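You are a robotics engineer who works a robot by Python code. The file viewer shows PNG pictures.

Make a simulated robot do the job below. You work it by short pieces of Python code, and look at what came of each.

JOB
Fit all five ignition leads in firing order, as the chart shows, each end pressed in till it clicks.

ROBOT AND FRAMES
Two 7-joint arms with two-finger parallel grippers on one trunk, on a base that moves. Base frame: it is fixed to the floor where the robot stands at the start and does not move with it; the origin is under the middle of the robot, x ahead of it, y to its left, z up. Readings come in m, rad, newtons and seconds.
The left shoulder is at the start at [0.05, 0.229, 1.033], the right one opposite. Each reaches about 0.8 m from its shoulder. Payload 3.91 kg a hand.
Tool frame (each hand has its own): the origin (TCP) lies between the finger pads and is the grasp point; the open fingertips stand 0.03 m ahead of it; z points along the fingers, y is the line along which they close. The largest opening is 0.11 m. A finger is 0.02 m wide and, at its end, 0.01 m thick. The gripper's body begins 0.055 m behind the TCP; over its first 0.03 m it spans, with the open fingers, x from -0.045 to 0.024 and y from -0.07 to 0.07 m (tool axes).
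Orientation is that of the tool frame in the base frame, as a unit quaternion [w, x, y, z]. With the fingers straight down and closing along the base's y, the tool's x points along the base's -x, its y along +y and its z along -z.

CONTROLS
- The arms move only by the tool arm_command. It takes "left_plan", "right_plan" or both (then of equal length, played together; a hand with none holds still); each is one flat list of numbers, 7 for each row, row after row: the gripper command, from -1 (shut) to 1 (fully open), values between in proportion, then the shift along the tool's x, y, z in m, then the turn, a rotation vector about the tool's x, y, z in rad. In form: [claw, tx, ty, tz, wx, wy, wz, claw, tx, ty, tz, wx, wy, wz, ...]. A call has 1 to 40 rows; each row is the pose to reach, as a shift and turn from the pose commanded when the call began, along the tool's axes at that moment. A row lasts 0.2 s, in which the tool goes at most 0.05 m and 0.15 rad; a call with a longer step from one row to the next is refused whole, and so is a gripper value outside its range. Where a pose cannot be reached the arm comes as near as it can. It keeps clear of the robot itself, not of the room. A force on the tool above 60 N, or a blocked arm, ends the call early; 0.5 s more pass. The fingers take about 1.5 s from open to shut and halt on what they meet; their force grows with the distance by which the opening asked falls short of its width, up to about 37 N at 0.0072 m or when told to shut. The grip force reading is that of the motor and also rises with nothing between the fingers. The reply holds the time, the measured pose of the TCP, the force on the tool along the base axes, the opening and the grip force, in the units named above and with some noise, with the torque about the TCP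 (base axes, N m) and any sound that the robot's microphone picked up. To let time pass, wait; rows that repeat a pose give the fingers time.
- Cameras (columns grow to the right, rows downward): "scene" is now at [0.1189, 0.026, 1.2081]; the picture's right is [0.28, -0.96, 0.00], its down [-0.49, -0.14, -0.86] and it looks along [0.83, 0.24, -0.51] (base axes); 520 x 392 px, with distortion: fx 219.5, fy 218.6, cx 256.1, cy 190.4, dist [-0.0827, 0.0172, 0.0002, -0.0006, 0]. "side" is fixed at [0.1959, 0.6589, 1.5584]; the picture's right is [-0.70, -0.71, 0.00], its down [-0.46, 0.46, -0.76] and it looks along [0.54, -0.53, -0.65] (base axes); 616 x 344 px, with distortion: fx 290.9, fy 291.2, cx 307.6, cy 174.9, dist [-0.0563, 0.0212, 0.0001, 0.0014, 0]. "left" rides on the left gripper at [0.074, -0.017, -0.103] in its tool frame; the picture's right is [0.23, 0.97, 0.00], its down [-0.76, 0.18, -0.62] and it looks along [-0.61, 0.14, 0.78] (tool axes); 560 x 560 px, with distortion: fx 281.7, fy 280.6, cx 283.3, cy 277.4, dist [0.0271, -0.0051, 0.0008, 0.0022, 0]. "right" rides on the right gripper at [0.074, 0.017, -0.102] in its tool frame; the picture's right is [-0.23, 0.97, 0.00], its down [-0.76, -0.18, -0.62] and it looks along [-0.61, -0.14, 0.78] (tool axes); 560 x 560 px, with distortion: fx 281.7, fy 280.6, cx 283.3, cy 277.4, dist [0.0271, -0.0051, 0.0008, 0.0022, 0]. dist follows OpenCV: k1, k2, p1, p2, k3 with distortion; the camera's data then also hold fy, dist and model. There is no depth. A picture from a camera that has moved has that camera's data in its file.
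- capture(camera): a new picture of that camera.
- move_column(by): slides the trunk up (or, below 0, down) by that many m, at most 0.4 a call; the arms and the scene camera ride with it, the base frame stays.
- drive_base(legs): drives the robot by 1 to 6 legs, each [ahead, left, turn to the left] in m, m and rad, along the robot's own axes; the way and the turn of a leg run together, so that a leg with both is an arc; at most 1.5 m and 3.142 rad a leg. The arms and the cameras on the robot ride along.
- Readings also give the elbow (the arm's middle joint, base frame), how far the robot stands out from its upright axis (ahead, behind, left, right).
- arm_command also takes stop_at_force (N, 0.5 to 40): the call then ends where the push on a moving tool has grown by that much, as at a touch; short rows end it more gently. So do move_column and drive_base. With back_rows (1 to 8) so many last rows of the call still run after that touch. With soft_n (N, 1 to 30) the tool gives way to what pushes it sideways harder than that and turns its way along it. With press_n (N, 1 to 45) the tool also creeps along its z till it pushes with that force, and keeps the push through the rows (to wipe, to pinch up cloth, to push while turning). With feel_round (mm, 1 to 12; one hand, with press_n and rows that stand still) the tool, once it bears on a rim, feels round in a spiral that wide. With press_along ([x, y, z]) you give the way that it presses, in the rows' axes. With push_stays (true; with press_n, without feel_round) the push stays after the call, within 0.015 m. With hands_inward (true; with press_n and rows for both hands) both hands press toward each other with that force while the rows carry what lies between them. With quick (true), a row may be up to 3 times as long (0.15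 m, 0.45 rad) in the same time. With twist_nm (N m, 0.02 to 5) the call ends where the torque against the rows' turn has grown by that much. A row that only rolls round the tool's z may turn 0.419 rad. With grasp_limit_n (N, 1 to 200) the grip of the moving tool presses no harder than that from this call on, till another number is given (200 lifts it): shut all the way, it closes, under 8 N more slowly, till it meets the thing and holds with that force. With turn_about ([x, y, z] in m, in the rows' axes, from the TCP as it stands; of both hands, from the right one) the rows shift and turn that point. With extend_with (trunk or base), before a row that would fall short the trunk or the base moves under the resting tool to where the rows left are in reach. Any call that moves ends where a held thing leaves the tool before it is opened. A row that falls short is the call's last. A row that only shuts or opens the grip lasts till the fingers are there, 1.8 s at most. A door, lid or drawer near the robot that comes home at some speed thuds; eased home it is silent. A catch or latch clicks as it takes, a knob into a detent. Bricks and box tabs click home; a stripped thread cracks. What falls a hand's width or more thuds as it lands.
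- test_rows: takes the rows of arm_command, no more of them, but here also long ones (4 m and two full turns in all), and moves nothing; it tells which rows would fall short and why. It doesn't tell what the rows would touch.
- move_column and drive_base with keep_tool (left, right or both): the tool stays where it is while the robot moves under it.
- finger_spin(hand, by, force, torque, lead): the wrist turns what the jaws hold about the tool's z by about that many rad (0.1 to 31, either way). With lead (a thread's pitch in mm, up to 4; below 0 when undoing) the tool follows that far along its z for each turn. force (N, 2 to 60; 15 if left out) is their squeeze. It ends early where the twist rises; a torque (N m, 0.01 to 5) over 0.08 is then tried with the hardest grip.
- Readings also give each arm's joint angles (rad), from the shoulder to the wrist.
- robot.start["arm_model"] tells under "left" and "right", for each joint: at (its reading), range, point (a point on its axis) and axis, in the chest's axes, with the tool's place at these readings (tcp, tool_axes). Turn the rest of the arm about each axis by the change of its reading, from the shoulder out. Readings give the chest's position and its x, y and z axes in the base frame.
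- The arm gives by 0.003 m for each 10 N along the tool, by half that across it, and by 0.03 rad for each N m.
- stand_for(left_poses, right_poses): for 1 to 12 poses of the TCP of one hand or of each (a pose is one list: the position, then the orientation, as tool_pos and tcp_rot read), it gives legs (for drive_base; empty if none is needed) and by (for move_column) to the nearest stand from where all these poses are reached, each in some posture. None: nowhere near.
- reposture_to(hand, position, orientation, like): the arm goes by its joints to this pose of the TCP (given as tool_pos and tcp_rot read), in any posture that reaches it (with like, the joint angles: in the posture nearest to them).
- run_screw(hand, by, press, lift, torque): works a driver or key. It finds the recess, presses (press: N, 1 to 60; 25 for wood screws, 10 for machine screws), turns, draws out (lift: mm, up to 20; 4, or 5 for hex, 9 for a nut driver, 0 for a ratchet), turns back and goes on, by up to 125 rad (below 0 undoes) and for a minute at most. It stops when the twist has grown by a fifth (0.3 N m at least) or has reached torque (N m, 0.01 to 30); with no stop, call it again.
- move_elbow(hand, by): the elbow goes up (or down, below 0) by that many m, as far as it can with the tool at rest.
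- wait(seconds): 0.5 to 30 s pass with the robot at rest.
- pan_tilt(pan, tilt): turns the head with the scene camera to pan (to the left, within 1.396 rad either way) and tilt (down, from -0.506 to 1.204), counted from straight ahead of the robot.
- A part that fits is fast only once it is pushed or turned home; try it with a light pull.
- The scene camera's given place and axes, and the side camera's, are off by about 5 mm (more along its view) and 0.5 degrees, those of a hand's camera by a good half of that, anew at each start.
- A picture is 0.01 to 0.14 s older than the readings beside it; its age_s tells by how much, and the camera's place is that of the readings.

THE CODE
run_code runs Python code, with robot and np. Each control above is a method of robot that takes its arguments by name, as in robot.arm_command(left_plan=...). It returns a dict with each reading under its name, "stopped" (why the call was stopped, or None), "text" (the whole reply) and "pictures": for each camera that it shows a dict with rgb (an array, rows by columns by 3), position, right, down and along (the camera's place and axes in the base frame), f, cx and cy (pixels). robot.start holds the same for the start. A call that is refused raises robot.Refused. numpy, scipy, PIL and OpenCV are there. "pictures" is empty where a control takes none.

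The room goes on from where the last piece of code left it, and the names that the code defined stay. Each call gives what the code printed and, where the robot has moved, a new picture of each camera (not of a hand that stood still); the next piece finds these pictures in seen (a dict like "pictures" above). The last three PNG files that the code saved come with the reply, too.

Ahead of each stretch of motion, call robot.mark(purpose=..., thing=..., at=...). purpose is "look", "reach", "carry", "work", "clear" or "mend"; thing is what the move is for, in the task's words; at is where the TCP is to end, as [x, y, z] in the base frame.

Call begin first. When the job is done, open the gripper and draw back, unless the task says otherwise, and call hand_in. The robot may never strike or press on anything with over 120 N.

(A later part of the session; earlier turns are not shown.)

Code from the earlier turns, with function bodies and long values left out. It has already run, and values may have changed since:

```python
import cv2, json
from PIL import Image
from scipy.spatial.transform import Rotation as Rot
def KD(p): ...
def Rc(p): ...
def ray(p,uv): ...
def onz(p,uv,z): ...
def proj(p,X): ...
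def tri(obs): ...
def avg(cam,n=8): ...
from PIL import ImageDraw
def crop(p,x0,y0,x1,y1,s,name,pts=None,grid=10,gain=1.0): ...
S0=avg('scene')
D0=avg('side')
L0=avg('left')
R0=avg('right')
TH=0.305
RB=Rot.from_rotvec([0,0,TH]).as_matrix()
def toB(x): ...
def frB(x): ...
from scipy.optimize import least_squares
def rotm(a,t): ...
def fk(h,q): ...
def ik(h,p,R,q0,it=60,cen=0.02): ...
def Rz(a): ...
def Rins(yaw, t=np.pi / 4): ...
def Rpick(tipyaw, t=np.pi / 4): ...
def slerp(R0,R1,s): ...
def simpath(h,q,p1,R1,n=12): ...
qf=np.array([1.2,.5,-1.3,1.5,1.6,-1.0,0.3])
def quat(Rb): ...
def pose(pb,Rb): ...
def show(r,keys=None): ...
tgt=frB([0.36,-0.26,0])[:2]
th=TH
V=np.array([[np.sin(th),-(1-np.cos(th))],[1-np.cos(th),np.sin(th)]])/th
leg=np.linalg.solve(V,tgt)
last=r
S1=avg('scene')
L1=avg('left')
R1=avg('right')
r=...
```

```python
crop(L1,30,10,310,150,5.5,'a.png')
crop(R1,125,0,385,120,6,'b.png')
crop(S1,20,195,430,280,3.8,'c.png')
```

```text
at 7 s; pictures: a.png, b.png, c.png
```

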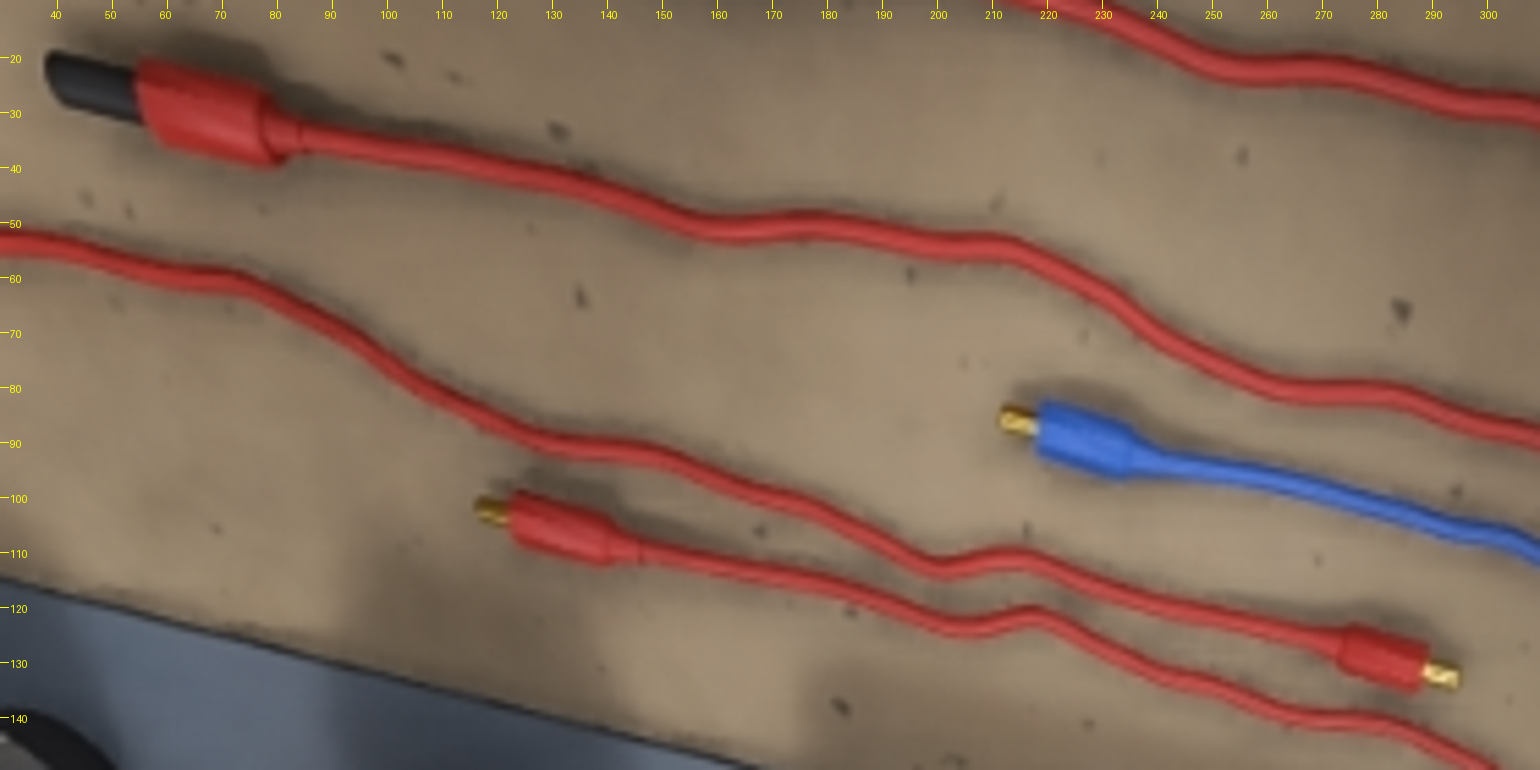

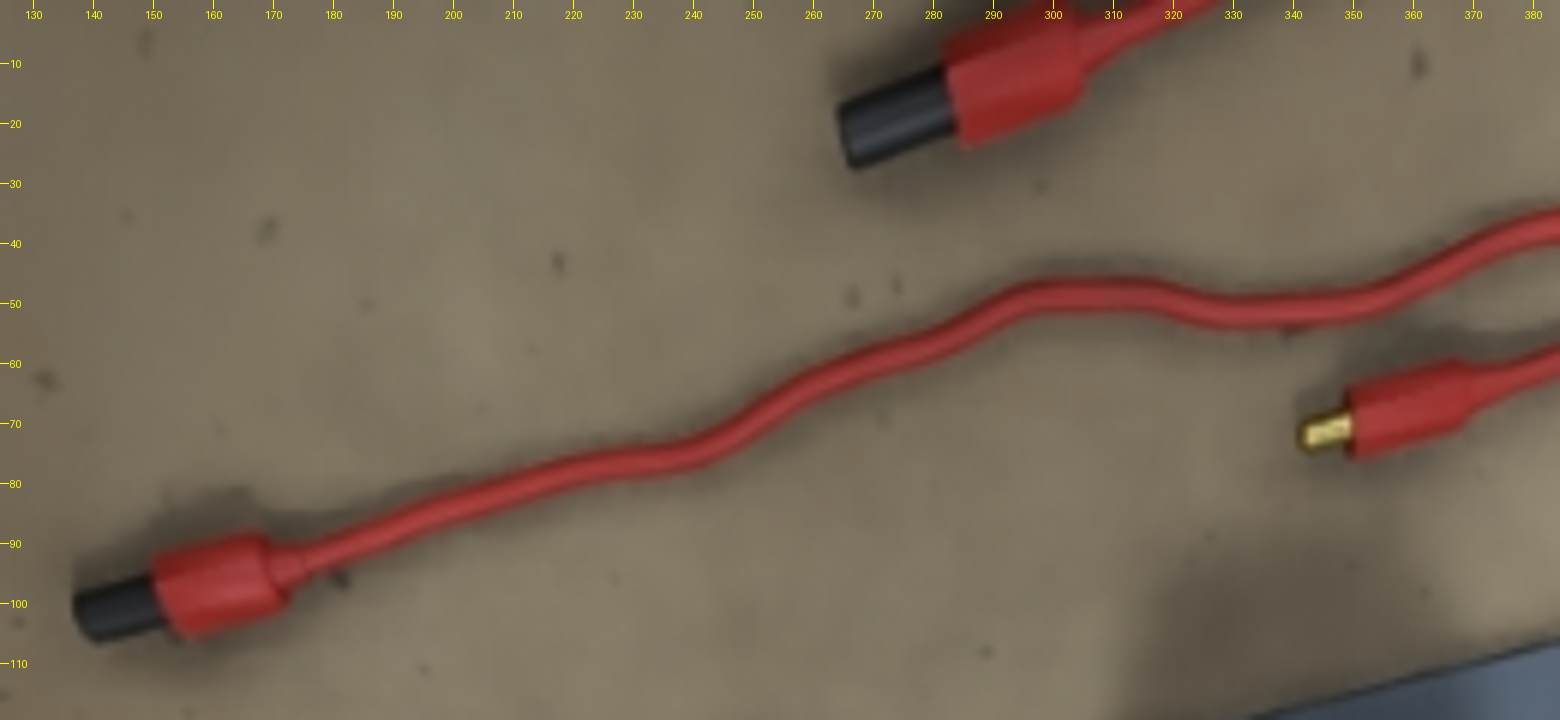

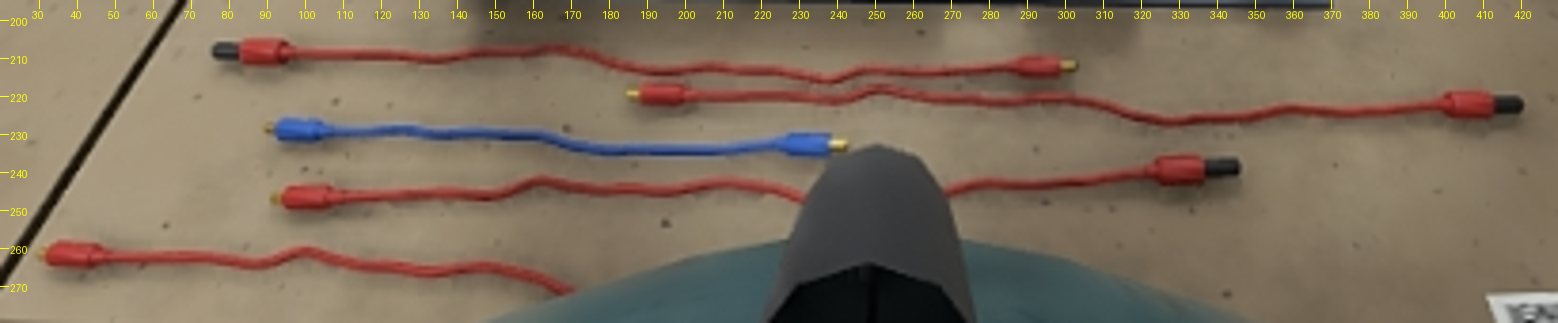

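```python
def cp(x0,y0,s): return lambda X,Y:(x0+X/s-.5,y0+Y/s-.5)
VIEWS={'S0':('scene',S0),'D0':('side',D0),'L0':('left',L0),'R0':('right',R0),'S1':('scene',S1),'L1':('left',L1),'R1':('right',R1)}
OBS=[] # view, point, uv, sigma
def add(v,c,d,sig=.3):
    for k,xy in d.items(): OBS.append((v,k,np.array(c(*xy)),sig))
add('R1',cp(220,115,8),dict(coil=(326,682),t4=(944,391),t2=(1224,326),tc=(1103,514),t3=(968,649),t1=(1231,592),sFR=(106,318)),.2)
add('R1',cp(400,60,8),dict(p4=(474,725),p3=(980,611),o4=(383,321),o3=(875,198)),.2)
add('S1',cp(130,135,6),dict(p1=(186,131),p2=(360,132),p3=(538,133),p4=(716,134),o1=(191,303),o2=(363,305),o3=(538,307),o4=(714,309),t1=(987,81),t3=(1095,83),tc=(1053,101),t2=(999,157),t4=(1113,159),coil=(1379,107),sFR=(1417,337),sFL=(78,320)),.25)
add('L1',cp(0,100,9),dict(t4=(722,657),t2=(1011,721),tc=(860,837),t3=(774,905),t1=(1046,964)),.2)
add('L1',cp(160,150,7),dict(p4=(203,398),p3=(510,464),p2=(803,527),p1=(1083,589),o4=(263,114),o3=(565,187),o2=(852,256),o1=(1128,321),sFL=(1322,362)),.2)
add('S0',cp(215,130,8),dict(p1=(229,163),p2=(404,163),p3=(580,163),p4=(754,163),o1=(228,326),o2=(409,326),o3=(588,326),o4=(767,326),sFL=(84,364)),.3)
add('D0',cp(205,90,9),dict(p1=(275,771),p2=(413,646),p3=(534,534),p4=(645,434),o1=(426,934),o2=(551,804),o3=(665,686),o4=(768,580),sFL=(305,1086),sFR=(1097,264)),.3)
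PTS={}
for k in set(o[1] for o in OBS):
    PTS[k],e=tri([(VIEWS[o[0]][1],o[2]) for o in OBS if o[1]==k])
CAL={c:np.zeros(6) for c in ['scene','side','left','right']}; ZT=0.805; VN={}
def cor(p,cam,d=None):
    d=CAL[cam] if d is None else d
    q=dict(p);R=Rc(p);q['position']=np.array(p['position'])+R@d[:3];R=R@Rot.from_rotvec(d[3:]).as_matrix()
    q['right'],q['down'],q['along']=R.T;return q
def cv_(v): return cor(VIEWS[v][1],VIEWS[v][0],CAL[VIEWS[v][0]]+VN.get(v,0))
def fproj(p,X):
    Xc=(np.atleast_2d(X)-p['position'])@np.array([p['right'],p['down'],p['along']]).T
    x=Xc[:,0]/Xc[:,2];y=Xc[:,1]/Xc[:,2];k1,k2,p1,p2,k3=p['dist'];r2=x*x+y*y;g=1+k1*r2+k2*r2*r2
    return np.c_[p['f']*(x*g+2*p1*x*y+p2*(r2+2*x*x))+p['cx'],p['fy']*(y*g+p1*(r2+2*y*y)+2*p2*x*y)+p['cy']]
def bundle(verbose=True):
    global ZT
    cams=list(CAL);vs=sorted(set(o[0] for o in OBS));ks=sorted(set(o[1] for o in OBS));ki={k:i for i,k in enumerate(ks)}
    x0=np.r_[np.concatenate([CAL[c] for c in cams]),np.concatenate([VN.get(v,np.zeros(6)) for v in vs]),ZT,np.concatenate([PTS[k] for k in ks])]
    n1=24;n2=n1+6*len(vs)
    G={v:([ki[o[1]] for o in OBS if o[0]==v],np.array([o[2] for o in OBS if o[0]==v]),np.array([o[3] for o in OBS if o[0]==v])) for v in vs}
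    sp=[ki[k] for k in ks if k.startswith('#')]
    pr=np.concatenate([[.005,.005,.008,.009,.009,.009]]*2+[[.003,.003,.004,.005,.005,.005]]*2)
    def res(x,split=False):
        Pn=x[n2+1:].reshape(-1,3);out=[]
        for i,v in enumerate(vs):
            c=VIEWS[v][0];j=cams.index(c)
            q=cor(VIEWS[v][1],c,x[6*j:6*j+6]+x[n1+6*i:n1+6*i+6])
            out.append(((fproj(q,Pn[G[v][0]])-G[v][1])/G[v][2][:,None]).ravel())
        if split: return out
        out.append(x[:24]/pr);out.append(x[n1:n2]/np.tile([.0004]*3+[.0012]*3,len(vs)))
        out.append((Pn[sp,2]-x[n2])/1e-4)
        for g in (['p1','p2','p3','p4'],['o1','o2','o3','o4'],['t1','t2','t3','t4'],['sFL','sFR']):
            z=Pn[[ki[k] for k in g],2];out.append((z-z.mean())/1e-4)
        for a in 'po':
            Q=Pn[[ki[a+k] for k in '1234']];out.append((np.diff(Q,2,axis=0)/1e-4).ravel())
        return np.concatenate(out)
    s=least_squares(res,x0,x_scale=1e-3,loss='soft_l1',f_scale=2,max_nfev=25);x=s.x
    for j,c in enumerate(cams):CAL[c]=x[6*j:6*j+6]
    for i,v in enumerate(vs):VN[v]=x[n1+6*i:n1+6*i+6]
    ZT=x[n2]
    for k in ks:PTS[k]=x[n2+1:].reshape(-1,3)[ki[k]]
    sd=np.sqrt(np.diag(np.linalg.pinv(s.jac.T@s.jac)))
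    if verbose:
        print('rms',{v:round(float(np.sqrt(np.mean(e**2))),2) for v,e in zip(vs,res(x,True))})
        for j,c in enumerate(cams):print(c,CAL[c],sd[6*j:6*j+6])
        print('ZT',ZT,sd[n2])
        for k in ks:
            if k[0] in 'ptc':print(k,toB(PTS[k]),sd[n2+1+3*ki[k]:n2+4+3*ki[k]])
bundle()
from scipy import ndimage as ndi
def specks(p,thr=0.05,s1=1.0,s2=4):
    a=p['rgb'].astype(float);g=a.mean(2)
    bg=ndi.median_filter(g,size=int(4*s2)+1); d=(bg-ndi.gaussian_filter(g,s1))/(bg+5)
    b=ndi.gaussian_filter(a,(1,1,0))
    tab=(b[...,0]>b[...,2]*1.12)&(b[...,0]<b[...,1]*1.28)&(b[...,0]>b[...,1]*1.02)&(g>40)
    tab=ndi.binary_erosion(tab,iterations=int(s2)+1)
    m=(d==ndi.maximum_filter(d,int(2*s2)+1))&(d>thr)&tab;out=[];w=int(s2)
    for y,x in zip(*np.nonzero(m)):
        W=np.clip(d[y-w:y+w+1,x-w:x+w+1]-d[y,x]*.4,0,None)
        if W.shape!=(2*w+1,2*w+1):continue
        cy,cx=ndi.center_of_mass(W);out.append((x-w+cx,y-w+cy,d[y,x]))
    return np.array(out)
SP={}
for v in VIEWS:
    s=specks(VIEWS[v][1],thr=.06 if v[0] in 'LR' else .04);q=cv_(v)
    W=np.array([toB(onz(q,a[:2],.805)) for a in s]);ok=(W[:,0]>.62)&(W[:,0]<1.2)&(W[:,1]>-.8)&(W[:,1]<.8)
    SP[v]=s[ok];print(v,ok.sum())
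for z in np.arange(.79,.82,.002):
    W={v:np.array([onz(cv_(v),a[:2],z) for a in SP[v]]) for v in SP};n=0
    for v in W:
        if v!='L1': n+=(np.linalg.norm(W[v][:,None]-W['L1'][None],axis=2).min(1)<.003).sum()
    print(round(z,3),n,end='; ')
```

```text
rms {'D0': 1.01, 'L1': 2.62, 'R1': 2.68, 'S0': 0.73, 'S1': 1.98}
scene [ 0.0015  0.0004  0.0006 -0.0002  0.0013 -0.0005] [0.0031 0.0036 0.0029 0.0049 0.0036 0.0029]
side [-0.0001  0.0005 -0.     -0.0005 -0.0003 -0.0002] [0.0043 0.0042 0.0056 0.0039 0.004  0.0053]
left [ 0.0006  0.002  -0.0009 -0.0009  0.0006 -0.0012] [0.0024 0.0026 0.0029 0.004  0.0037 0.0031]
right [-0.0001 -0.0003 -0.0033  0.001   0.0014 -0.0006] [0.0025 0.0024 0.0031 0.0042 0.004  0.0033]
ZT 0.805 1.7596290079303902e-15
coil [ 0.9615 -0.5714  0.9186] [0.0035 0.0029 0.0041]
p1 [0.9571 0.0178 0.9018] [0.0028 0.0028 0.0034]
p2 [ 0.9581 -0.0707  0.9017] [0.0026 0.0026 0.0034]
p3 [ 0.9594 -0.1592  0.9017] [0.0026 0.0025 0.0034]
p4 [ 0.9602 -0.2476  0.9016] [0.0026 0.0025 0.0034]
t1 [ 0.9888 -0.3819  0.9076] [0.0028 0.0026 0.0034]
t2 [ 0.9342 -0.3816  0.9076] [0.0026 0.0025 0.0034]
t3 [ 0.9885 -0.4365  0.9076] [0.0028 0.0026 0.0034]
t4 [ 0.9341 -0.4359  0.9076] [0.0027 0.0026 0.0034]
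tc [ 0.9612 -0.4089  0.9196] [0.0027 0.0026 0.0034]
S0 17
D0 35
L0 7
R0 5
S1 30
L1 36
R1 22
0.79 4; 0.792 5; 0.794 5; 0.796 7; 0.798 8; 0.8 6; 0.802 6; 0.804 10; 0.806 13; 0.808 14; 0.81 13; 0.812 2; 0.814 3; 0.816 3; 0.818 1;
at 7 s; pictures: none, as the robot has not moved
```

```python
class _S: pass
def least_squares(res,x0,max_nfev=8,f_scale=2,**kw):
    x=np.array(x0,float)
    for it in range(8):
        r=res(x);J=np.array([(res(x+1e-6*e)-r)/1e-6 for e in np.eye(len(x))]).T
        w=1/(1+(r/f_scale)**2)**.25 if it>=2 else np.ones(len(r))
        dx=np.linalg.lstsq(J*w[:,None],-r*w,rcond=None)[0];x=x+dx
        if it>2 and np.abs(dx).max()<5e-5:break
    s=_S();s.x=x;s.jac=J*w[:,None];return s
bundle()
for z in np.arange(.79,.82,.002):
    W={v:np.array([onz(cv_(v),a[:2],z) for a in SP[v]]) for v in SP};n=0
    for v in W:
        if v!='L1': n+=(np.linalg.norm(W[v][:,None]-W['L1'][None],axis=2).min(1)<.003).sum()
    print(round(z,3),n,end='; ')
```

```text
rms {'D0': 0.3, 'L1': 0.29, 'R1': 0.25, 'S0': 0.32, 'S1': 0.23}
scene [ 0.002  -0.0007  0.0081 -0.0051  0.007  -0.0042] [0.0027 0.0034 0.0026 0.0045 0.0032 0.0026]
side [ 0.0001  0.0019 -0.0047 -0.0025 -0.0005 -0.0006] [0.0042 0.0042 0.0053 0.0037 0.0039 0.0049]
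left [-0.0004  0.0013 -0.0004 -0.0034 -0.0032  0.0005] [0.0023 0.0024 0.0026 0.0039 0.0032 0.0029]
right [-0.0002 -0.0014 -0.0013  0.0039 -0.0021 -0.0025] [0.0024 0.0023 0.0026 0.0039 0.0032 0.003 ]
ZT 0.805 9.636367491524634e-16
coil [ 0.9579 -0.5724  0.9205] [0.0028 0.0027 0.0034]
p1 [0.9636 0.0144 0.8944] [0.0026 0.0026 0.003 ]
p2 [ 0.9628 -0.0739  0.8944] [0.0025 0.0025 0.003 ]
p3 [ 0.962  -0.1621  0.8944] [0.0024 0.0024 0.003 ]
p4 [ 0.9612 -0.2504  0.8944] [0.0024 0.0023 0.003 ]
t1 [ 0.9872 -0.3849  0.9078] [0.0025 0.0024 0.003 ]
t2 [ 0.933  -0.3845  0.9078] [0.0024 0.0024 0.003 ]
t3 [ 0.9868 -0.4393  0.9078] [0.0026 0.0025 0.003 ]
t4 [ 0.9326 -0.4386  0.9078] [0.0025 0.0024 0.003 ]
tc [ 0.9596 -0.4118  0.9198] [0.0025 0.0024 0.003 ]
0.79 5; 0.792 8; 0.794 15; 0.796 20; 0.798 29; 0.8 31; 0.802 12; 0.804 8; 0.806 4; 0.808 0; 0.81 0; 0.812 0; 0.814 0; 0.816 0; 0.818 0;
at 7 s; pictures: none, as the robot has not moved
```

```python
NS=[0]
def addspecks(views,z,tol=.004):
    W={v:np.array([onz(cv_(v),a[:2],z) for a in SP[v]]) for v in SP}
    used={(o[0],tuple(np.round(o[2],3))):o[1] for o in OBS if o[1][0]=='#'}
    n=0
    for v in views:
        for i,w in enumerate(W[v]):
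            if (v,tuple(np.round(SP[v][i,:2],3))) in used: continue
            grp=[(v,i)]
            for v2 in W:
                if v2==v or len(W[v2])==0:continue
                d=np.linalg.norm(W[v2]-w,axis=1);j=d.argmin()
                if d[j]<tol:grp.append((v2,j))
            if len(grp)<2:continue
            keys=[(a,tuple(np.round(SP[a][j,:2],3))) for a,j in grp]
            ex=[used[k] for k in keys if k in used]
            if ex:name=ex[0]
            else: NS[0]+=1;name='#%d'%NS[0];PTS[name]=w
            for (a,j),k in zip(grp,keys):
                if k not in used: OBS.append((a,name,SP[a][j,:2].copy(),SPS.get(a,.25)));used[k]=name;n+=1
    print('added',n)
SPS={}
ZT=.799;addspecks(list(SP),.799);bundle()
# lead ends: red body ends
def rect(v,c,z,half=(.04,.06),res=.0002):
    q=cv_(v) if isinstance(v,str) else v
    us=c[0]-np.arange(-half[0],half[0],res);vs=c[1]-np.arange(-half[1],half[1],res)
    U,V=np.meshgrid(us,vs,indexing='ij');uv=fproj(q,frB(np.c_[U.ravel(),V.ravel(),np.full(U.size,z)])).reshape(*U.shape,2).astype(np.float32)
    return cv2.remap(q['rgb'],uv[...,0],uv[...,1],cv2.INTER_CUBIC)
def topview(v,c,z,half,res,name,step=.05):
    im=Image.fromarray(rect(v,c,z,half,res));d=ImageDraw.Draw(im)
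    for u in np.arange(np.ceil((c[0]-half[0])/step)*step,c[0]+half[0],step):
        Y=(c[0]+half[0]-u)/res;d.text((2,Y-5),'%.2f'%u,fill=(255,255,0))
        for w in np.arange(np.ceil((c[1]-half[1])/step)*step,c[1]+half[1],step):
            Xx=(c[1]+half[1]-w)/res;d.ellipse([Xx-1,Y-1,Xx+1,Y+1],fill=(0,255,0));d.text((Xx-12,2),'%.2f'%w,fill=(255,255,0))
    if name: im.save(name)
    return np.array(im)
Image.fromarray(np.vstack([np.hstack([topview('R1',(.79,-.72),ZT+.013,(.03,.06),.00018,None,.01),topview('R1',(.83,-.385),ZT+.01,(.03,.06),.00018,None,.01)]),
 np.hstack([topview('L1',(.83,.23),ZT+.013,(.03,.06),.00018,None,.01),topview('L1',(.80,-.1),ZT+.01,(.03,.06),.00018,None,.01)])])).save('a.png')
topview('L1',(.8,-.1),ZT+.008,(.22,.48),.0006,'b.png');
```

```text
added 79
rms {'D0': 0.43, 'L0': 0.53, 'L1': 0.45, 'R0': 0.46, 'R1': 0.27, 'S0': 0.75, 'S1': 0.57}
scene [ 0.0031  0.0015  0.0102 -0.0018  0.008  -0.0038] [0.002  0.0022 0.0022 0.0021 0.0017 0.0016]
side [-0.0003 -0.0008 -0.0023 -0.0037  0.0011  0.0016] [0.0027 0.0033 0.0029 0.0027 0.0027 0.0026]
left [-0.0013  0.0004  0.0007 -0.0025 -0.0043  0.0009] [0.0018 0.0017 0.0022 0.0019 0.0016 0.0017]
right [-0.001  -0.0028 -0.0015  0.0027 -0.0034 -0.0008] [0.0021 0.002  0.0022 0.0023 0.002  0.0017]
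ZT 0.7985000710028495 0.0021269190444829548
coil [ 0.9565 -0.573   0.9212] [0.0023 0.0023 0.0025]
p1 [0.9628 0.0116 0.8951] [0.0017 0.0018 0.0021]
p2 [ 0.9619 -0.0763  0.8951] [0.0017 0.0018 0.0021]
p3 [ 0.961  -0.1642  0.8951] [0.0018 0.0019 0.0021]
p4 [ 0.9601 -0.2522  0.8951] [0.0019 0.0019 0.0021]
t1 [ 0.9858 -0.3861  0.9088] [0.002  0.0021 0.0021]
t2 [ 0.9318 -0.3858  0.9088] [0.002  0.0021 0.0021]
t3 [ 0.9853 -0.4404  0.9088] [0.0021 0.0021 0.0021]
t4 [ 0.9314 -0.4396  0.9087] [0.002  0.0021 0.0021]
tc [ 0.9583 -0.4129  0.9208] [0.002  0.0021 0.0022]
at 7 s; pictures: a.png, b.png
```

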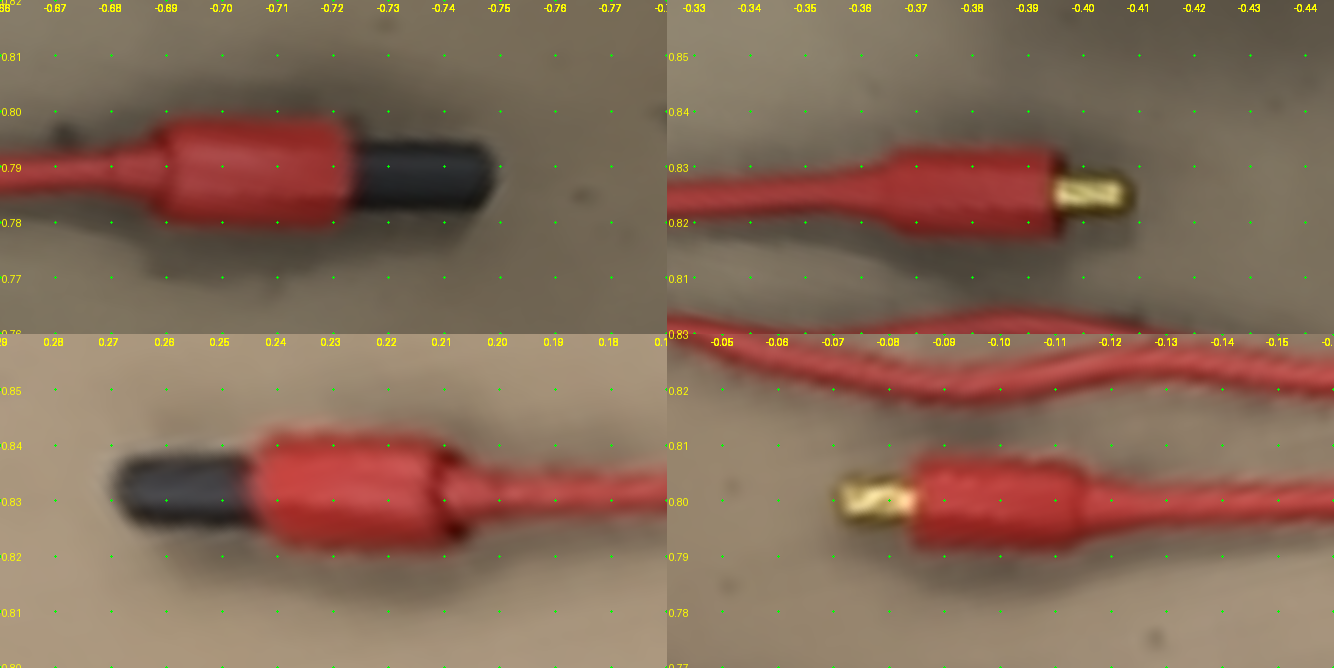

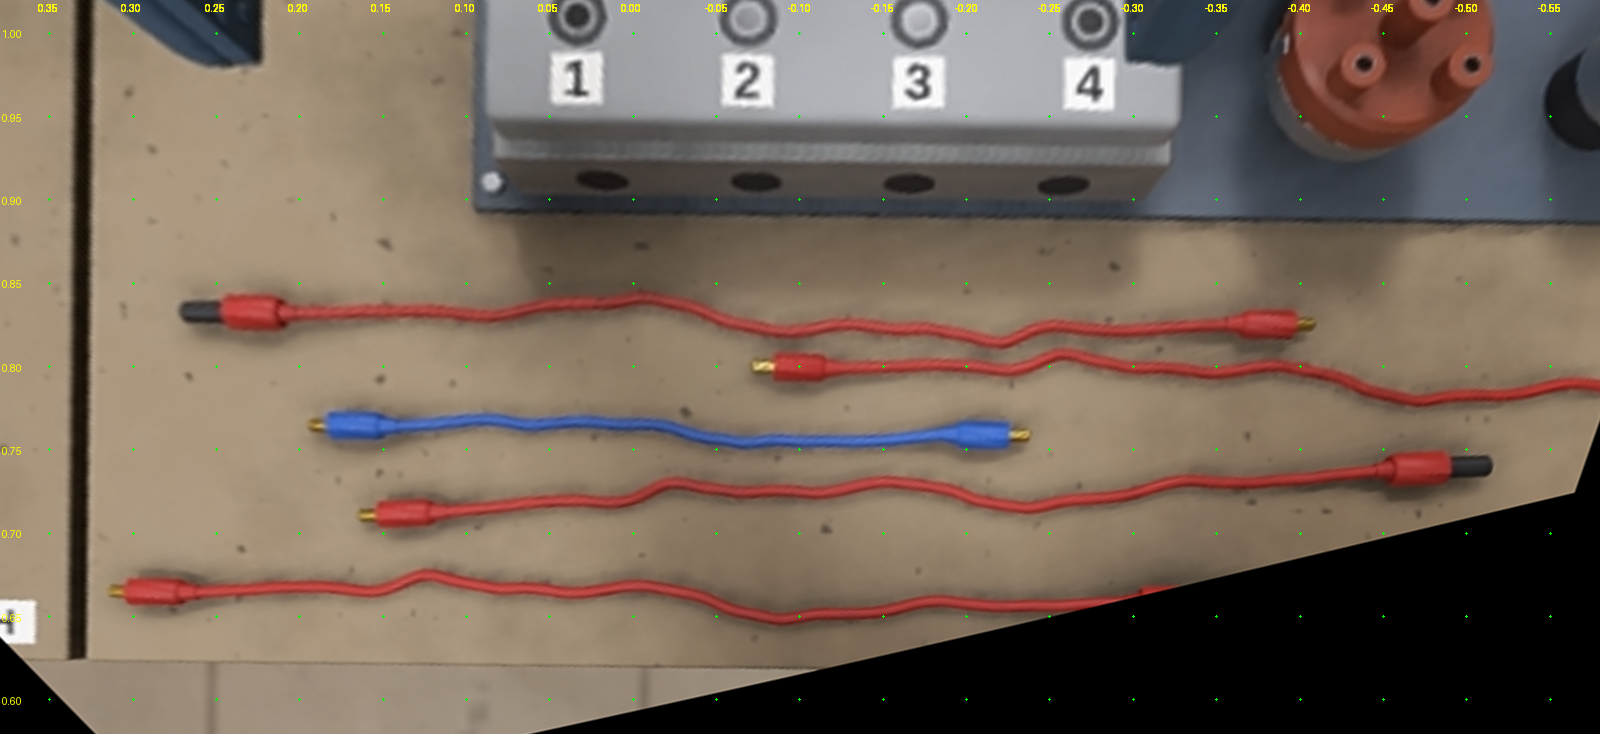

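```python
def meas(r,h):
    w,x,y,z=r[h+'_tcp_rot'];return toB(r[h+'_tool_pos']),RB.T@Rot.from_quat([x,y,z,w]).as_matrix()
MOUNT={'left':[],'right':[]}
def addmount(r,h,p):
    t,R=meas(r,h);MOUNT[h].append((R.T@(toB(p['position'])-t),R.T@RB.T@Rc(p)))
for r,h,p in [(robot.start,'left',L0),(robot.start,'right',R0),(last,'left',L1),(last,'right',R1)]:
    addmount(r,h,p);print(h,MOUNT[h][-1][0],Rot.from_matrix(MOUNT[h][-1][1]).as_rotvec())
def mount(h): return np.mean([m[0] for m in MOUNT[h]],0),Rot.from_matrix([m[1] for m in MOUNT[h]]).mean().as_matrix()
def toolcam(h,p):
    q=dict(p);t,R=mount(h);q['position']=t;q['right'],q['down'],q['along']=R.T;return cor(q,h)
ims=[]
for h,p in [('left',L1),('right',R1)]:
    row=[]
    for sy in (-1,1):
        uv=fproj(toolcam(h,p),np.array([[x,sy*.055,z] for x in (-.01,0,.01) for z in (.03,.02,.01,0)]))
        c=uv.mean(0);crop(p,c[0]-50,c[1]-40,c[0]+50,c[1]+40,6,'t.png',pts=uv,gain=1.5);row.append(np.array(Image.open('t.png')))
    ims.append(np.hstack(row))
import os;os.remove('t.png')
Image.fromarray(np.vstack(ims)).save('a.png')
print(VN)
```

```text
left [ 0.0743 -0.0159 -0.1018] [-0.5663 -0.4507  1.2883]
right [ 0.073   0.0177 -0.1005] [-0.479  -0.6012  1.7233]
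left [ 0.0741 -0.016  -0.1016] [-0.5652 -0.4492  1.2866]
right [ 0.0728  0.0179 -0.1031] [-0.478  -0.603   1.7239]
{'D0': array([-0.    , -0.    , -0.    , -0.0001,  0.    ,  0.    ]), 'L1': array([-0.0001,  0.0002, -0.0001, -0.0005, -0.0013, -0.0002]), 'R1': array([ 0.0001, -0.0001,  0.0002,  0.0003,  0.    , -0.0009]), 'S0': array([ 0.0001,  0.    ,  0.0001, -0.0004,  0.0005,  0.0007]), 'S1': array([-0.0001, -0.    , -0.0001,  0.0004, -0.0004, -0.0008]), 'L0': array([ 0.0001, -0.0002,  0.0001,  0.0003,  0.001 ,  0.0003]), 'R0': array([-0.0001,  0.0001, -0.0002, -0.0002, -0.0002,  0.0009])}
at 7 s; pictures: a.png
```

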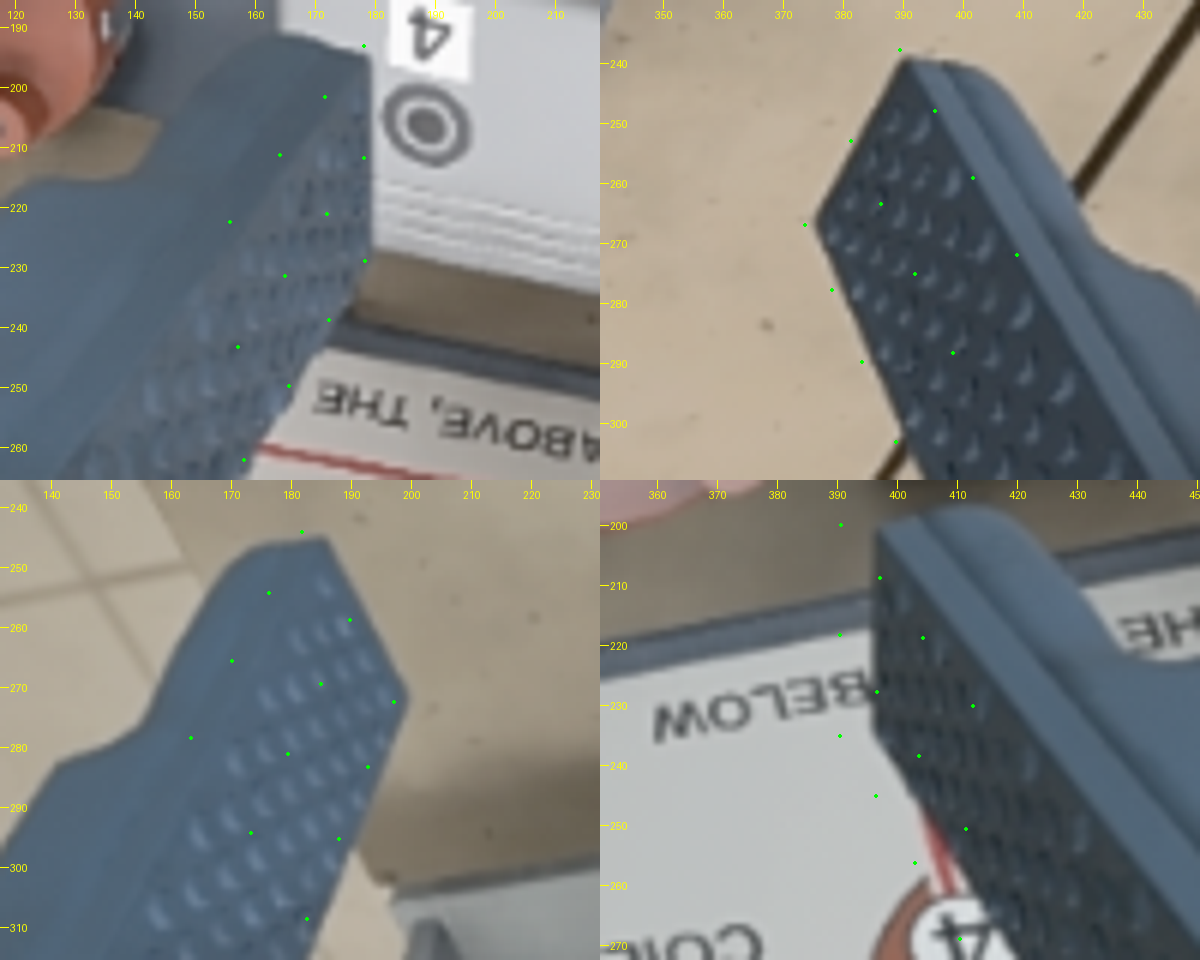

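```python
def cropa(p,x0,y0,x1,y1,s,**k):
    crop(p,x0,y0,x1,y1,s,'t.bmp',**k);return np.array(Image.open('t.bmp'))
Image.fromarray(np.hstack([cropa(L1,165,185,195,240,12,gain=1.3),cropa(L1,370,228,400,283,12,gain=1.3),cropa(R1,175,232,205,287,12,gain=1.3),cropa(R1,385,190,415,245,12,gain=1.3)])).save('a.png')
```

```text
at 7 s; pictures: a.png
```

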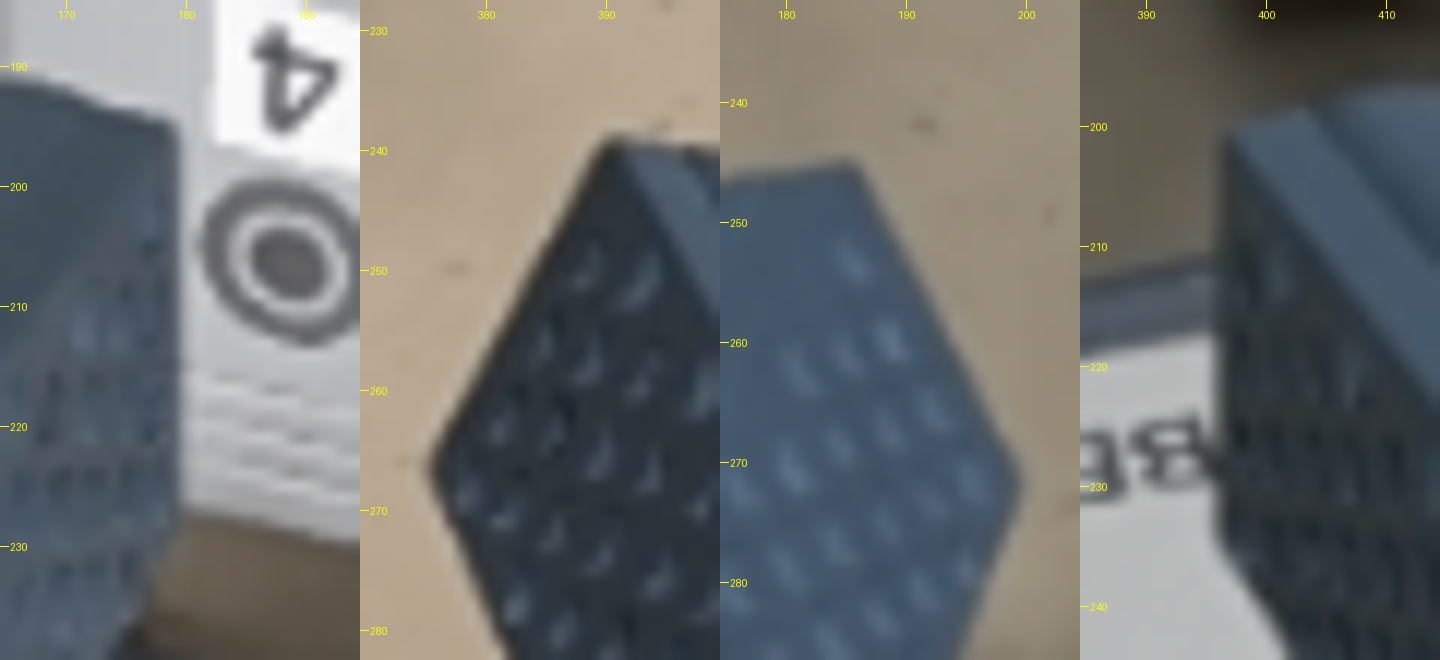

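```python
def mount(h):
    s=1 if h=='left' else -1
    r=np.array([s*.2264,.974,0]);a=np.array([-.6075,s*.1412,.7817]);r/=np.linalg.norm(r);a-=r*(r@a);a/=np.linalg.norm(a)
    return np.array([.0737,-s*.0171,-.1025]),np.array([r,np.cross(a,r),a]).T
for h in MOUNT: print([Rot.from_matrix(mount(h)[1].T@m[1]).as_rotvec() for m in MOUNT[h]])
FC={'left':np.array([(179.4,194.6),(179.5,229.0),(390.0,238.6),(375.0,266.4)]),'right':np.array([(185.9,244.5),(200.0,271.7),(395.9,200.2),(395.7,234.2)])}
FG=np.array([.01,.055,.03]); EXTRA=[]
def toolcam(h,p=None,d=None):
    q=dict(p or L1);t,R=mount(h);q['position']=t;q['right'],q['down'],q['along']=R.T;return cor(q,h,d)
def bundle(verbose=True):
    global ZT,FG
    cams=list(CAL);vs=sorted(set(o[0] for o in OBS));ks=sorted(set(o[1] for o in OBS));ki={k:i for i,k in enumerate(ks)}
    x0=np.r_[np.concatenate([CAL[c] for c in cams]),FG,np.concatenate([VN.get(v,np.zeros(6)) for v in vs]),ZT,np.concatenate([PTS[k] for k in ks])]
    n1=27;n2=n1+6*len(vs)
    G={v:([ki[o[1]] for o in OBS if o[0]==v],np.array([o[2] for o in OBS if o[0]==v]),np.array([o[3] for o in OBS if o[0]==v])) for v in vs}
    sp=[ki[k] for k in ks if k.startswith('#')]
    pr=np.concatenate([[.005,.005,.008,.009,.009,.009]]*2+[[.003,.003,.004,.005,.005,.005]]*2)
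    def res(x,split=False):
        Pn=x[n2+1:].reshape(-1,3);out=[]
        for i,v in enumerate(vs):
            c=VIEWS[v][0];j=cams.index(c)
            q=cor(VIEWS[v][1],c,x[6*j:6*j+6]+x[n1+6*i:n1+6*i+6])
            out.append(((fproj(q,Pn[G[v][0]])-G[v][1])/G[v][2][:,None]).ravel())
        for j,h in ((2,'left'),(3,'right')):
            out.append(((fproj(toolcam(h,None,x[6*j:6*j+6]),np.array([[1,-1,1],[-1,-1,1],[1,1,1],[-1,1,1]])*x[24:27])-FC[h])/.4).ravel())
        if split: return out
        out.append((x[24:27]-[.01,.055,.03])/[.0005,.0003,.0005])
        out.append(x[:24]/pr);out.append(x[n1:n2]/np.tile([.0004]*3+[.001]*3,len(vs)))
        out.append((Pn[sp,2]-x[n2])/1e-4)
        for g in (['p1','p2','p3','p4'],['o1','o2','o3','o4'],['t1','t2','t3','t4'],['sFL','sFR']):
            z=Pn[[ki[k] for k in g],2];out.append((z-z.mean())/1e-4)
        for a in 'po':
            Q=Pn[[ki[a+k] for k in '1234']];out.append((np.diff(Q,2,axis=0)/1e-4).ravel())
        return np.concatenate(out)
    s=least_squares(res,x0);x=s.x
    for j,c in enumerate(cams):CAL[c]=x[6*j:6*j+6]
    for i,v in enumerate(vs):VN[v]=x[n1+6*i:n1+6*i+6]
    ZT=x[n2];FG=x[24:27]
    for k in ks:PTS[k]=x[n2+1:].reshape(-1,3)[ki[k]]
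    sd=np.sqrt(np.diag(np.linalg.pinv(s.jac.T@s.jac)))
    if verbose:
        print('rms',{v:round(float(np.sqrt(np.mean(e**2))),2) for v,e in zip(vs+['fl','fr'],res(x,True))})
        for j,c in enumerate(cams):print(c,CAL[c],sd[6*j:6*j+6])
        print('ZT',ZT,sd[n2],'FG',FG)
        for k in ks:
            if k[0] in 'ptc':print(k,toB(PTS[k]),sd[n2+1+3*ki[k]:n2+4+3*ki[k]])
bundle()
Image.fromarray(np.vstack([np.hstack([topview(v,(.83,.23),ZT+.010,(.03,.06),.00018,None,.01) for v in ('L1','S1')]),
 np.hstack([topview(v,(.83,-.385),ZT+.008,(.03,.06),.00018,None,.01) for v in ('L1','R1')]),
 np.hstack([topview('D0',(.83,.23),ZT+.010,(.03,.06),.00018,None,.01),topview('S1',(.83,-.385),ZT+.008,(.03,.06),.00018,None,.01)])])).save('a.png')
```

```text
[array([ 0.0011, -0.0006, -0.0002]), array([ 0.0027,  0.0004, -0.0019])]
[array([0.0013, 0.0008, 0.0008]), array([ 0.0006, -0.001 ,  0.0009])]
rms {'D0': 0.42, 'L0': 0.56, 'L1': 0.46, 'R0': 0.58, 'R1': 0.3, 'S0': 0.72, 'S1': 0.58, 'fl': 0.29, 'fr': 0.37}
scene [ 0.0035  0.0025  0.0103 -0.002   0.0077 -0.0037] [0.0009 0.0015 0.001  0.002  0.0013 0.0012]
side [-0.0002  0.     -0.0028 -0.004   0.0013  0.0016] [0.0024 0.003  0.002  0.0026 0.0023 0.0024]
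left [-0.0007 -0.0006  0.0006 -0.0025 -0.0046  0.0011] [0.0002 0.0004 0.0009 0.0017 0.0012 0.0011]
right [-0.0027 -0.0023 -0.0002  0.0052 -0.0018 -0.0007] [0.0003 0.0004 0.0009 0.0019 0.0016 0.0011]
ZT 0.7972666162225394 0.0011283838011851568 FG [0.0096 0.0551 0.0299]
coil [ 0.9564 -0.5737  0.9198] [0.0012 0.0007 0.0018]
p1 [0.9626 0.0118 0.8938] [0.0009 0.0007 0.0011]
p2 [ 0.9618 -0.0762  0.8938] [0.0009 0.0006 0.0011]
p3 [ 0.9609 -0.1643  0.8938] [0.0009 0.0006 0.0011]
p4 [ 0.96   -0.2524  0.8938] [0.0009 0.0006 0.0011]
t1 [ 0.9858 -0.3867  0.9073] [0.0009 0.0006 0.0011]
t2 [ 0.9317 -0.3863  0.9073] [0.0009 0.0006 0.0011]
t3 [ 0.9853 -0.4411  0.9073] [0.001  0.0006 0.0011]
t4 [ 0.9313 -0.4403  0.9073] [0.0009 0.0006 0.0011]
tc [ 0.9582 -0.4135  0.9193] [0.0009 0.0006 0.0012]
at 7 s; pictures: a.png
```

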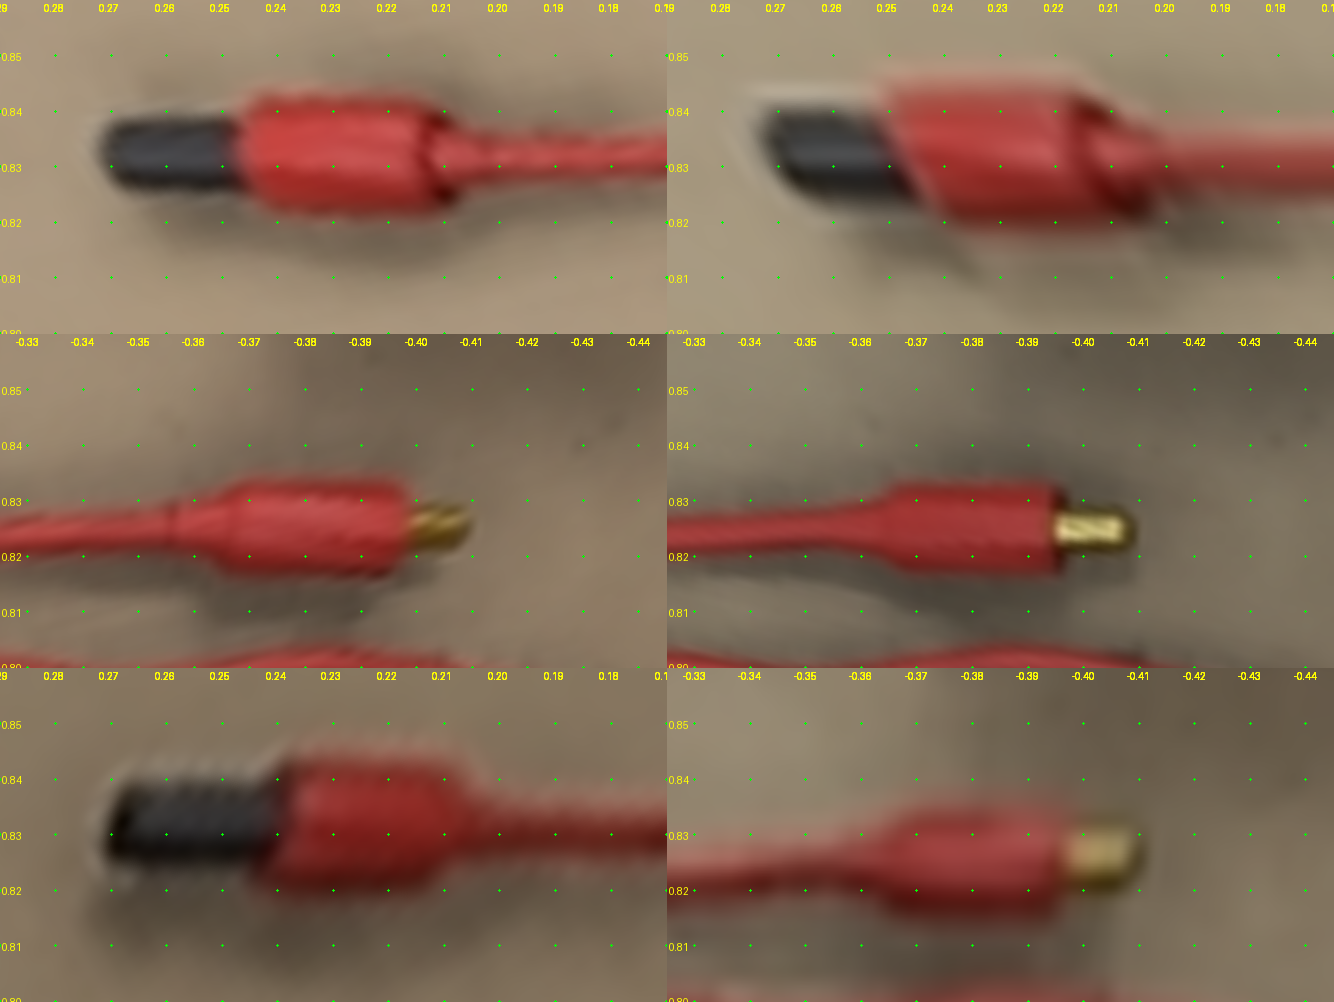

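```python
q=cv_('S0')
for uv in [(144,12),(242,5),(148,39),(240,35),(150,60),(240,58)]:
    o,d=ray(q,uv);x=o+d*(0.359-o[0])/d[0];print(uv,x-[.3833,.1635,1.1536])
print([toB(PTS[k]) for k in ('o1','o4','sFL','sFR')])
CORNER=np.array([-.0096,0,.03])
DIM={'k':dict(R=.010,L=.034,r=.006,l=.025,g=.020),'b':dict(R=.008,L=.030,r=.0035,l=.013,g=.0185)}
def grasp(c,tipyaw,kind,clear=.0012,t=np.pi/4):
    D=DIM[kind];R=Rpick(tipyaw,t);a=np.array([np.cos(tipyaw),np.sin(tipyaw),0])
    cc=np.r_[c[:2],ZT+clear]+a*(D['L']/2-D['g'])
    return cc-R@CORNER,R
def chest(r=None):
    r=r or last;return toB(r['chest position']),RB.T@np.array(r['chest axes']).T
def inch(p,R):
    c,C=chest();return C.T@(p-c),C.T@R
GL=grasp((.8325,.227),np.pi/2-.012,'k');GR=grasp((.825,-.3815),-np.pi/2,'b')
UP=np.array([0,0,1.])
like={}
for h,G in (('left',GL),('right',GR)):
    for dz in (0,.10):
        q,ep,er,pts,w=simpath(h,qf,*inch(G[0]+dz*UP,G[1]));print(h,G[0]+dz*UP,q,ep,er,pts[3]+chest()[0])
    like[h]=q
    qa=np.array(last[h+'_joint angles'])
    print(np.array([fk(h,qa+(q-qa)*s)[0]+chest()[0] for s in np.linspace(0,1,9)]))
```

```text
(144, 12) [-0.0243  0.0466  0.0969]
(242, 5) [-0.0243 -0.0595  0.0955]
(148, 39) [-0.0243  0.0474  0.0727]
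(240, 35) [-0.0243 -0.057   0.0719]
(150, 60) [-0.0243  0.0497  0.0524]
(240, 58) [-0.0243 -0.0565  0.0523]
[array([0.9007, 0.0123, 0.8338]), array([ 0.8978, -0.2516,  0.8338]), array([0.9092, 0.0837, 0.8094]), array([ 0.9013, -0.6195,  0.8094])]
left [0.8323 0.2096 0.8265] [ 1.0756  0.9248 -1.6302  1.4177  0.6761 -1.5658 -0.8509] 3.420189959586209e-05 0.0001654847839373904 [0.5987 0.1991 1.106 ]
left [0.8323 0.2096 0.9265] [ 1.3661  1.0433 -1.7472  1.6277  0.8126 -1.7095 -0.8983] 4.8482778350172523e-05 0.000254877670149838 [0.5897 0.2216 1.1648]
[[ 0.7539 -0.1018  1.3235]
 [ 0.7765 -0.1746  1.3028]
 [ 0.817  -0.2213  1.318 ]
 [ 0.8897 -0.2196  1.3353]
 [ 0.9789 -0.1635  1.3147]
 [ 1.0443 -0.0654  1.2365]
 [ 1.0453  0.048   1.116 ]
 [ 0.9667  0.1466  0.9969]
 [ 0.8326  0.2094  0.9264]]
right [ 0.825  -0.3636  0.8265] [ 1.2787 -0.0247 -1.9998  1.1027  1.223  -1.8154 -0.3202] 4.391532470681417e-05 0.00040856867627597315 [ 0.7149 -0.4685  1.1063]
right [ 0.825  -0.3636  0.9265] [ 1.6015  0.001  -2.0994  1.3361  1.5312 -1.8253 -0.259 ] 3.732339224762599e-05 0.0004423003064385983 [ 0.7312 -0.4774  1.2028]
[[ 0.8556 -0.5068  1.2709]
 [ 0.8759 -0.3748  1.2465]
 [ 0.892  -0.2659  1.2568]
 [ 0.9335 -0.201   1.2692]
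 [ 0.9956 -0.1831  1.2414]
 [ 1.0396 -0.2048  1.1562]
 [ 1.0241 -0.2538  1.0404]
 [ 0.9407 -0.3138  0.9489]
 [ 0.825  -0.3639  0.9265]]
at 7 s; pictures: none, as the robot has not moved
```

```python
CMD={};GRIP={'left':.11,'right':.11}
def fl(x): return [float(a) for a in x]
def mark(purpose,thing,p): robot.mark(purpose=purpose,thing=thing,at=fl(frB(p)))
def rep(r,hands=('left','right')):
    print('t',r['t'],'stopped:',r['stopped'],'chest',toB(r['chest position']))
    known=('t:','left_','right_','trunk travel','robot x','stands out','chest ','head pan')
    for l in r['text'].split('\n'):
        if not l.startswith(known):print('  >>',l)
    for h in hands:
        if h+'_tool_pos' not in r: continue
        p,R=meas(r,h)
        e=(p-CMD[h][0],Rot.from_matrix(R@CMD[h][1].T).as_rotvec()) if h in CMD else None
        print(h,'p',p,'err',e,'\n   F',toB(r[h+'_ft_force']).round(1),'T',toB(r[h+'_torque']).round(2),'w',r[h+'_width'],'gf',r[h+'_finger_force'],'q',np.round(r[h+'_joint angles'],2),'elb',toB(r[h+'_elbow']).round(2))
for h,G,n in (('left',GL,'plug boot of lead 1'),('right',GR,'cap end of lead 1')):
    p=G[0]+[-.02,0,.19]
    q,ep,er,pts,w=simpath(h,like[h],*inch(p,G[1]));print(q,ep)
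    mark('reach',n,G[0]);ps=pose(p,G[1])
    try:
        last=robot.reposture_to(hand=h,position=ps[:3],orientation=ps[3:],like=fl(q));CMD[h]=(p,G[1]);rep(last,[h])
    except robot.Refused as e:
        print('refused',e);break
    if last['stopped'] or last[h+'_joint angles'][5]>0:break
```

```text
[ 1.6338  1.1509 -1.8167  1.8076  0.9201 -1.8578 -0.961 ] 7.21482855506143e-05
t 12.5 stopped: None chest [ 0.3708 -0.2653  1.2034]
left p [0.8122 0.2095 1.0163] err (array([-0.0001, -0.0001, -0.0002]), array([-0.0029,  0.003 ,  0.0015])) 
   F [ 0.5 -0.6  0. ] T [ 0.01  0.01 -0.02] w 0.1098 gf 0.0 q [ 1.61  1.15 -1.78  1.8   0.91 -1.87 -0.97] elb [0.56 0.24 1.21]
[ 1.8831  0.0171 -2.1264  1.5213  1.7719 -1.8322 -0.2322] 3.8463029568069836e-05
t 18.7 stopped: None chest [ 0.3708 -0.2653  1.2034]
right p [ 0.806  -0.3632  1.0177] err (array([0.001 , 0.0004, 0.0012]), array([0.0062, 0.0009, 0.    ])) 
   F [-0.6  0.5 -0.1] T [ 0.   -0.02  0.01] w 0.11 gf 0.1 q [ 1.9   0.01 -2.14  1.52  1.79 -1.81 -0.24] elb [ 0.72 -0.48  1.29]
at 19 s; pictures: scene, right, left, side
```

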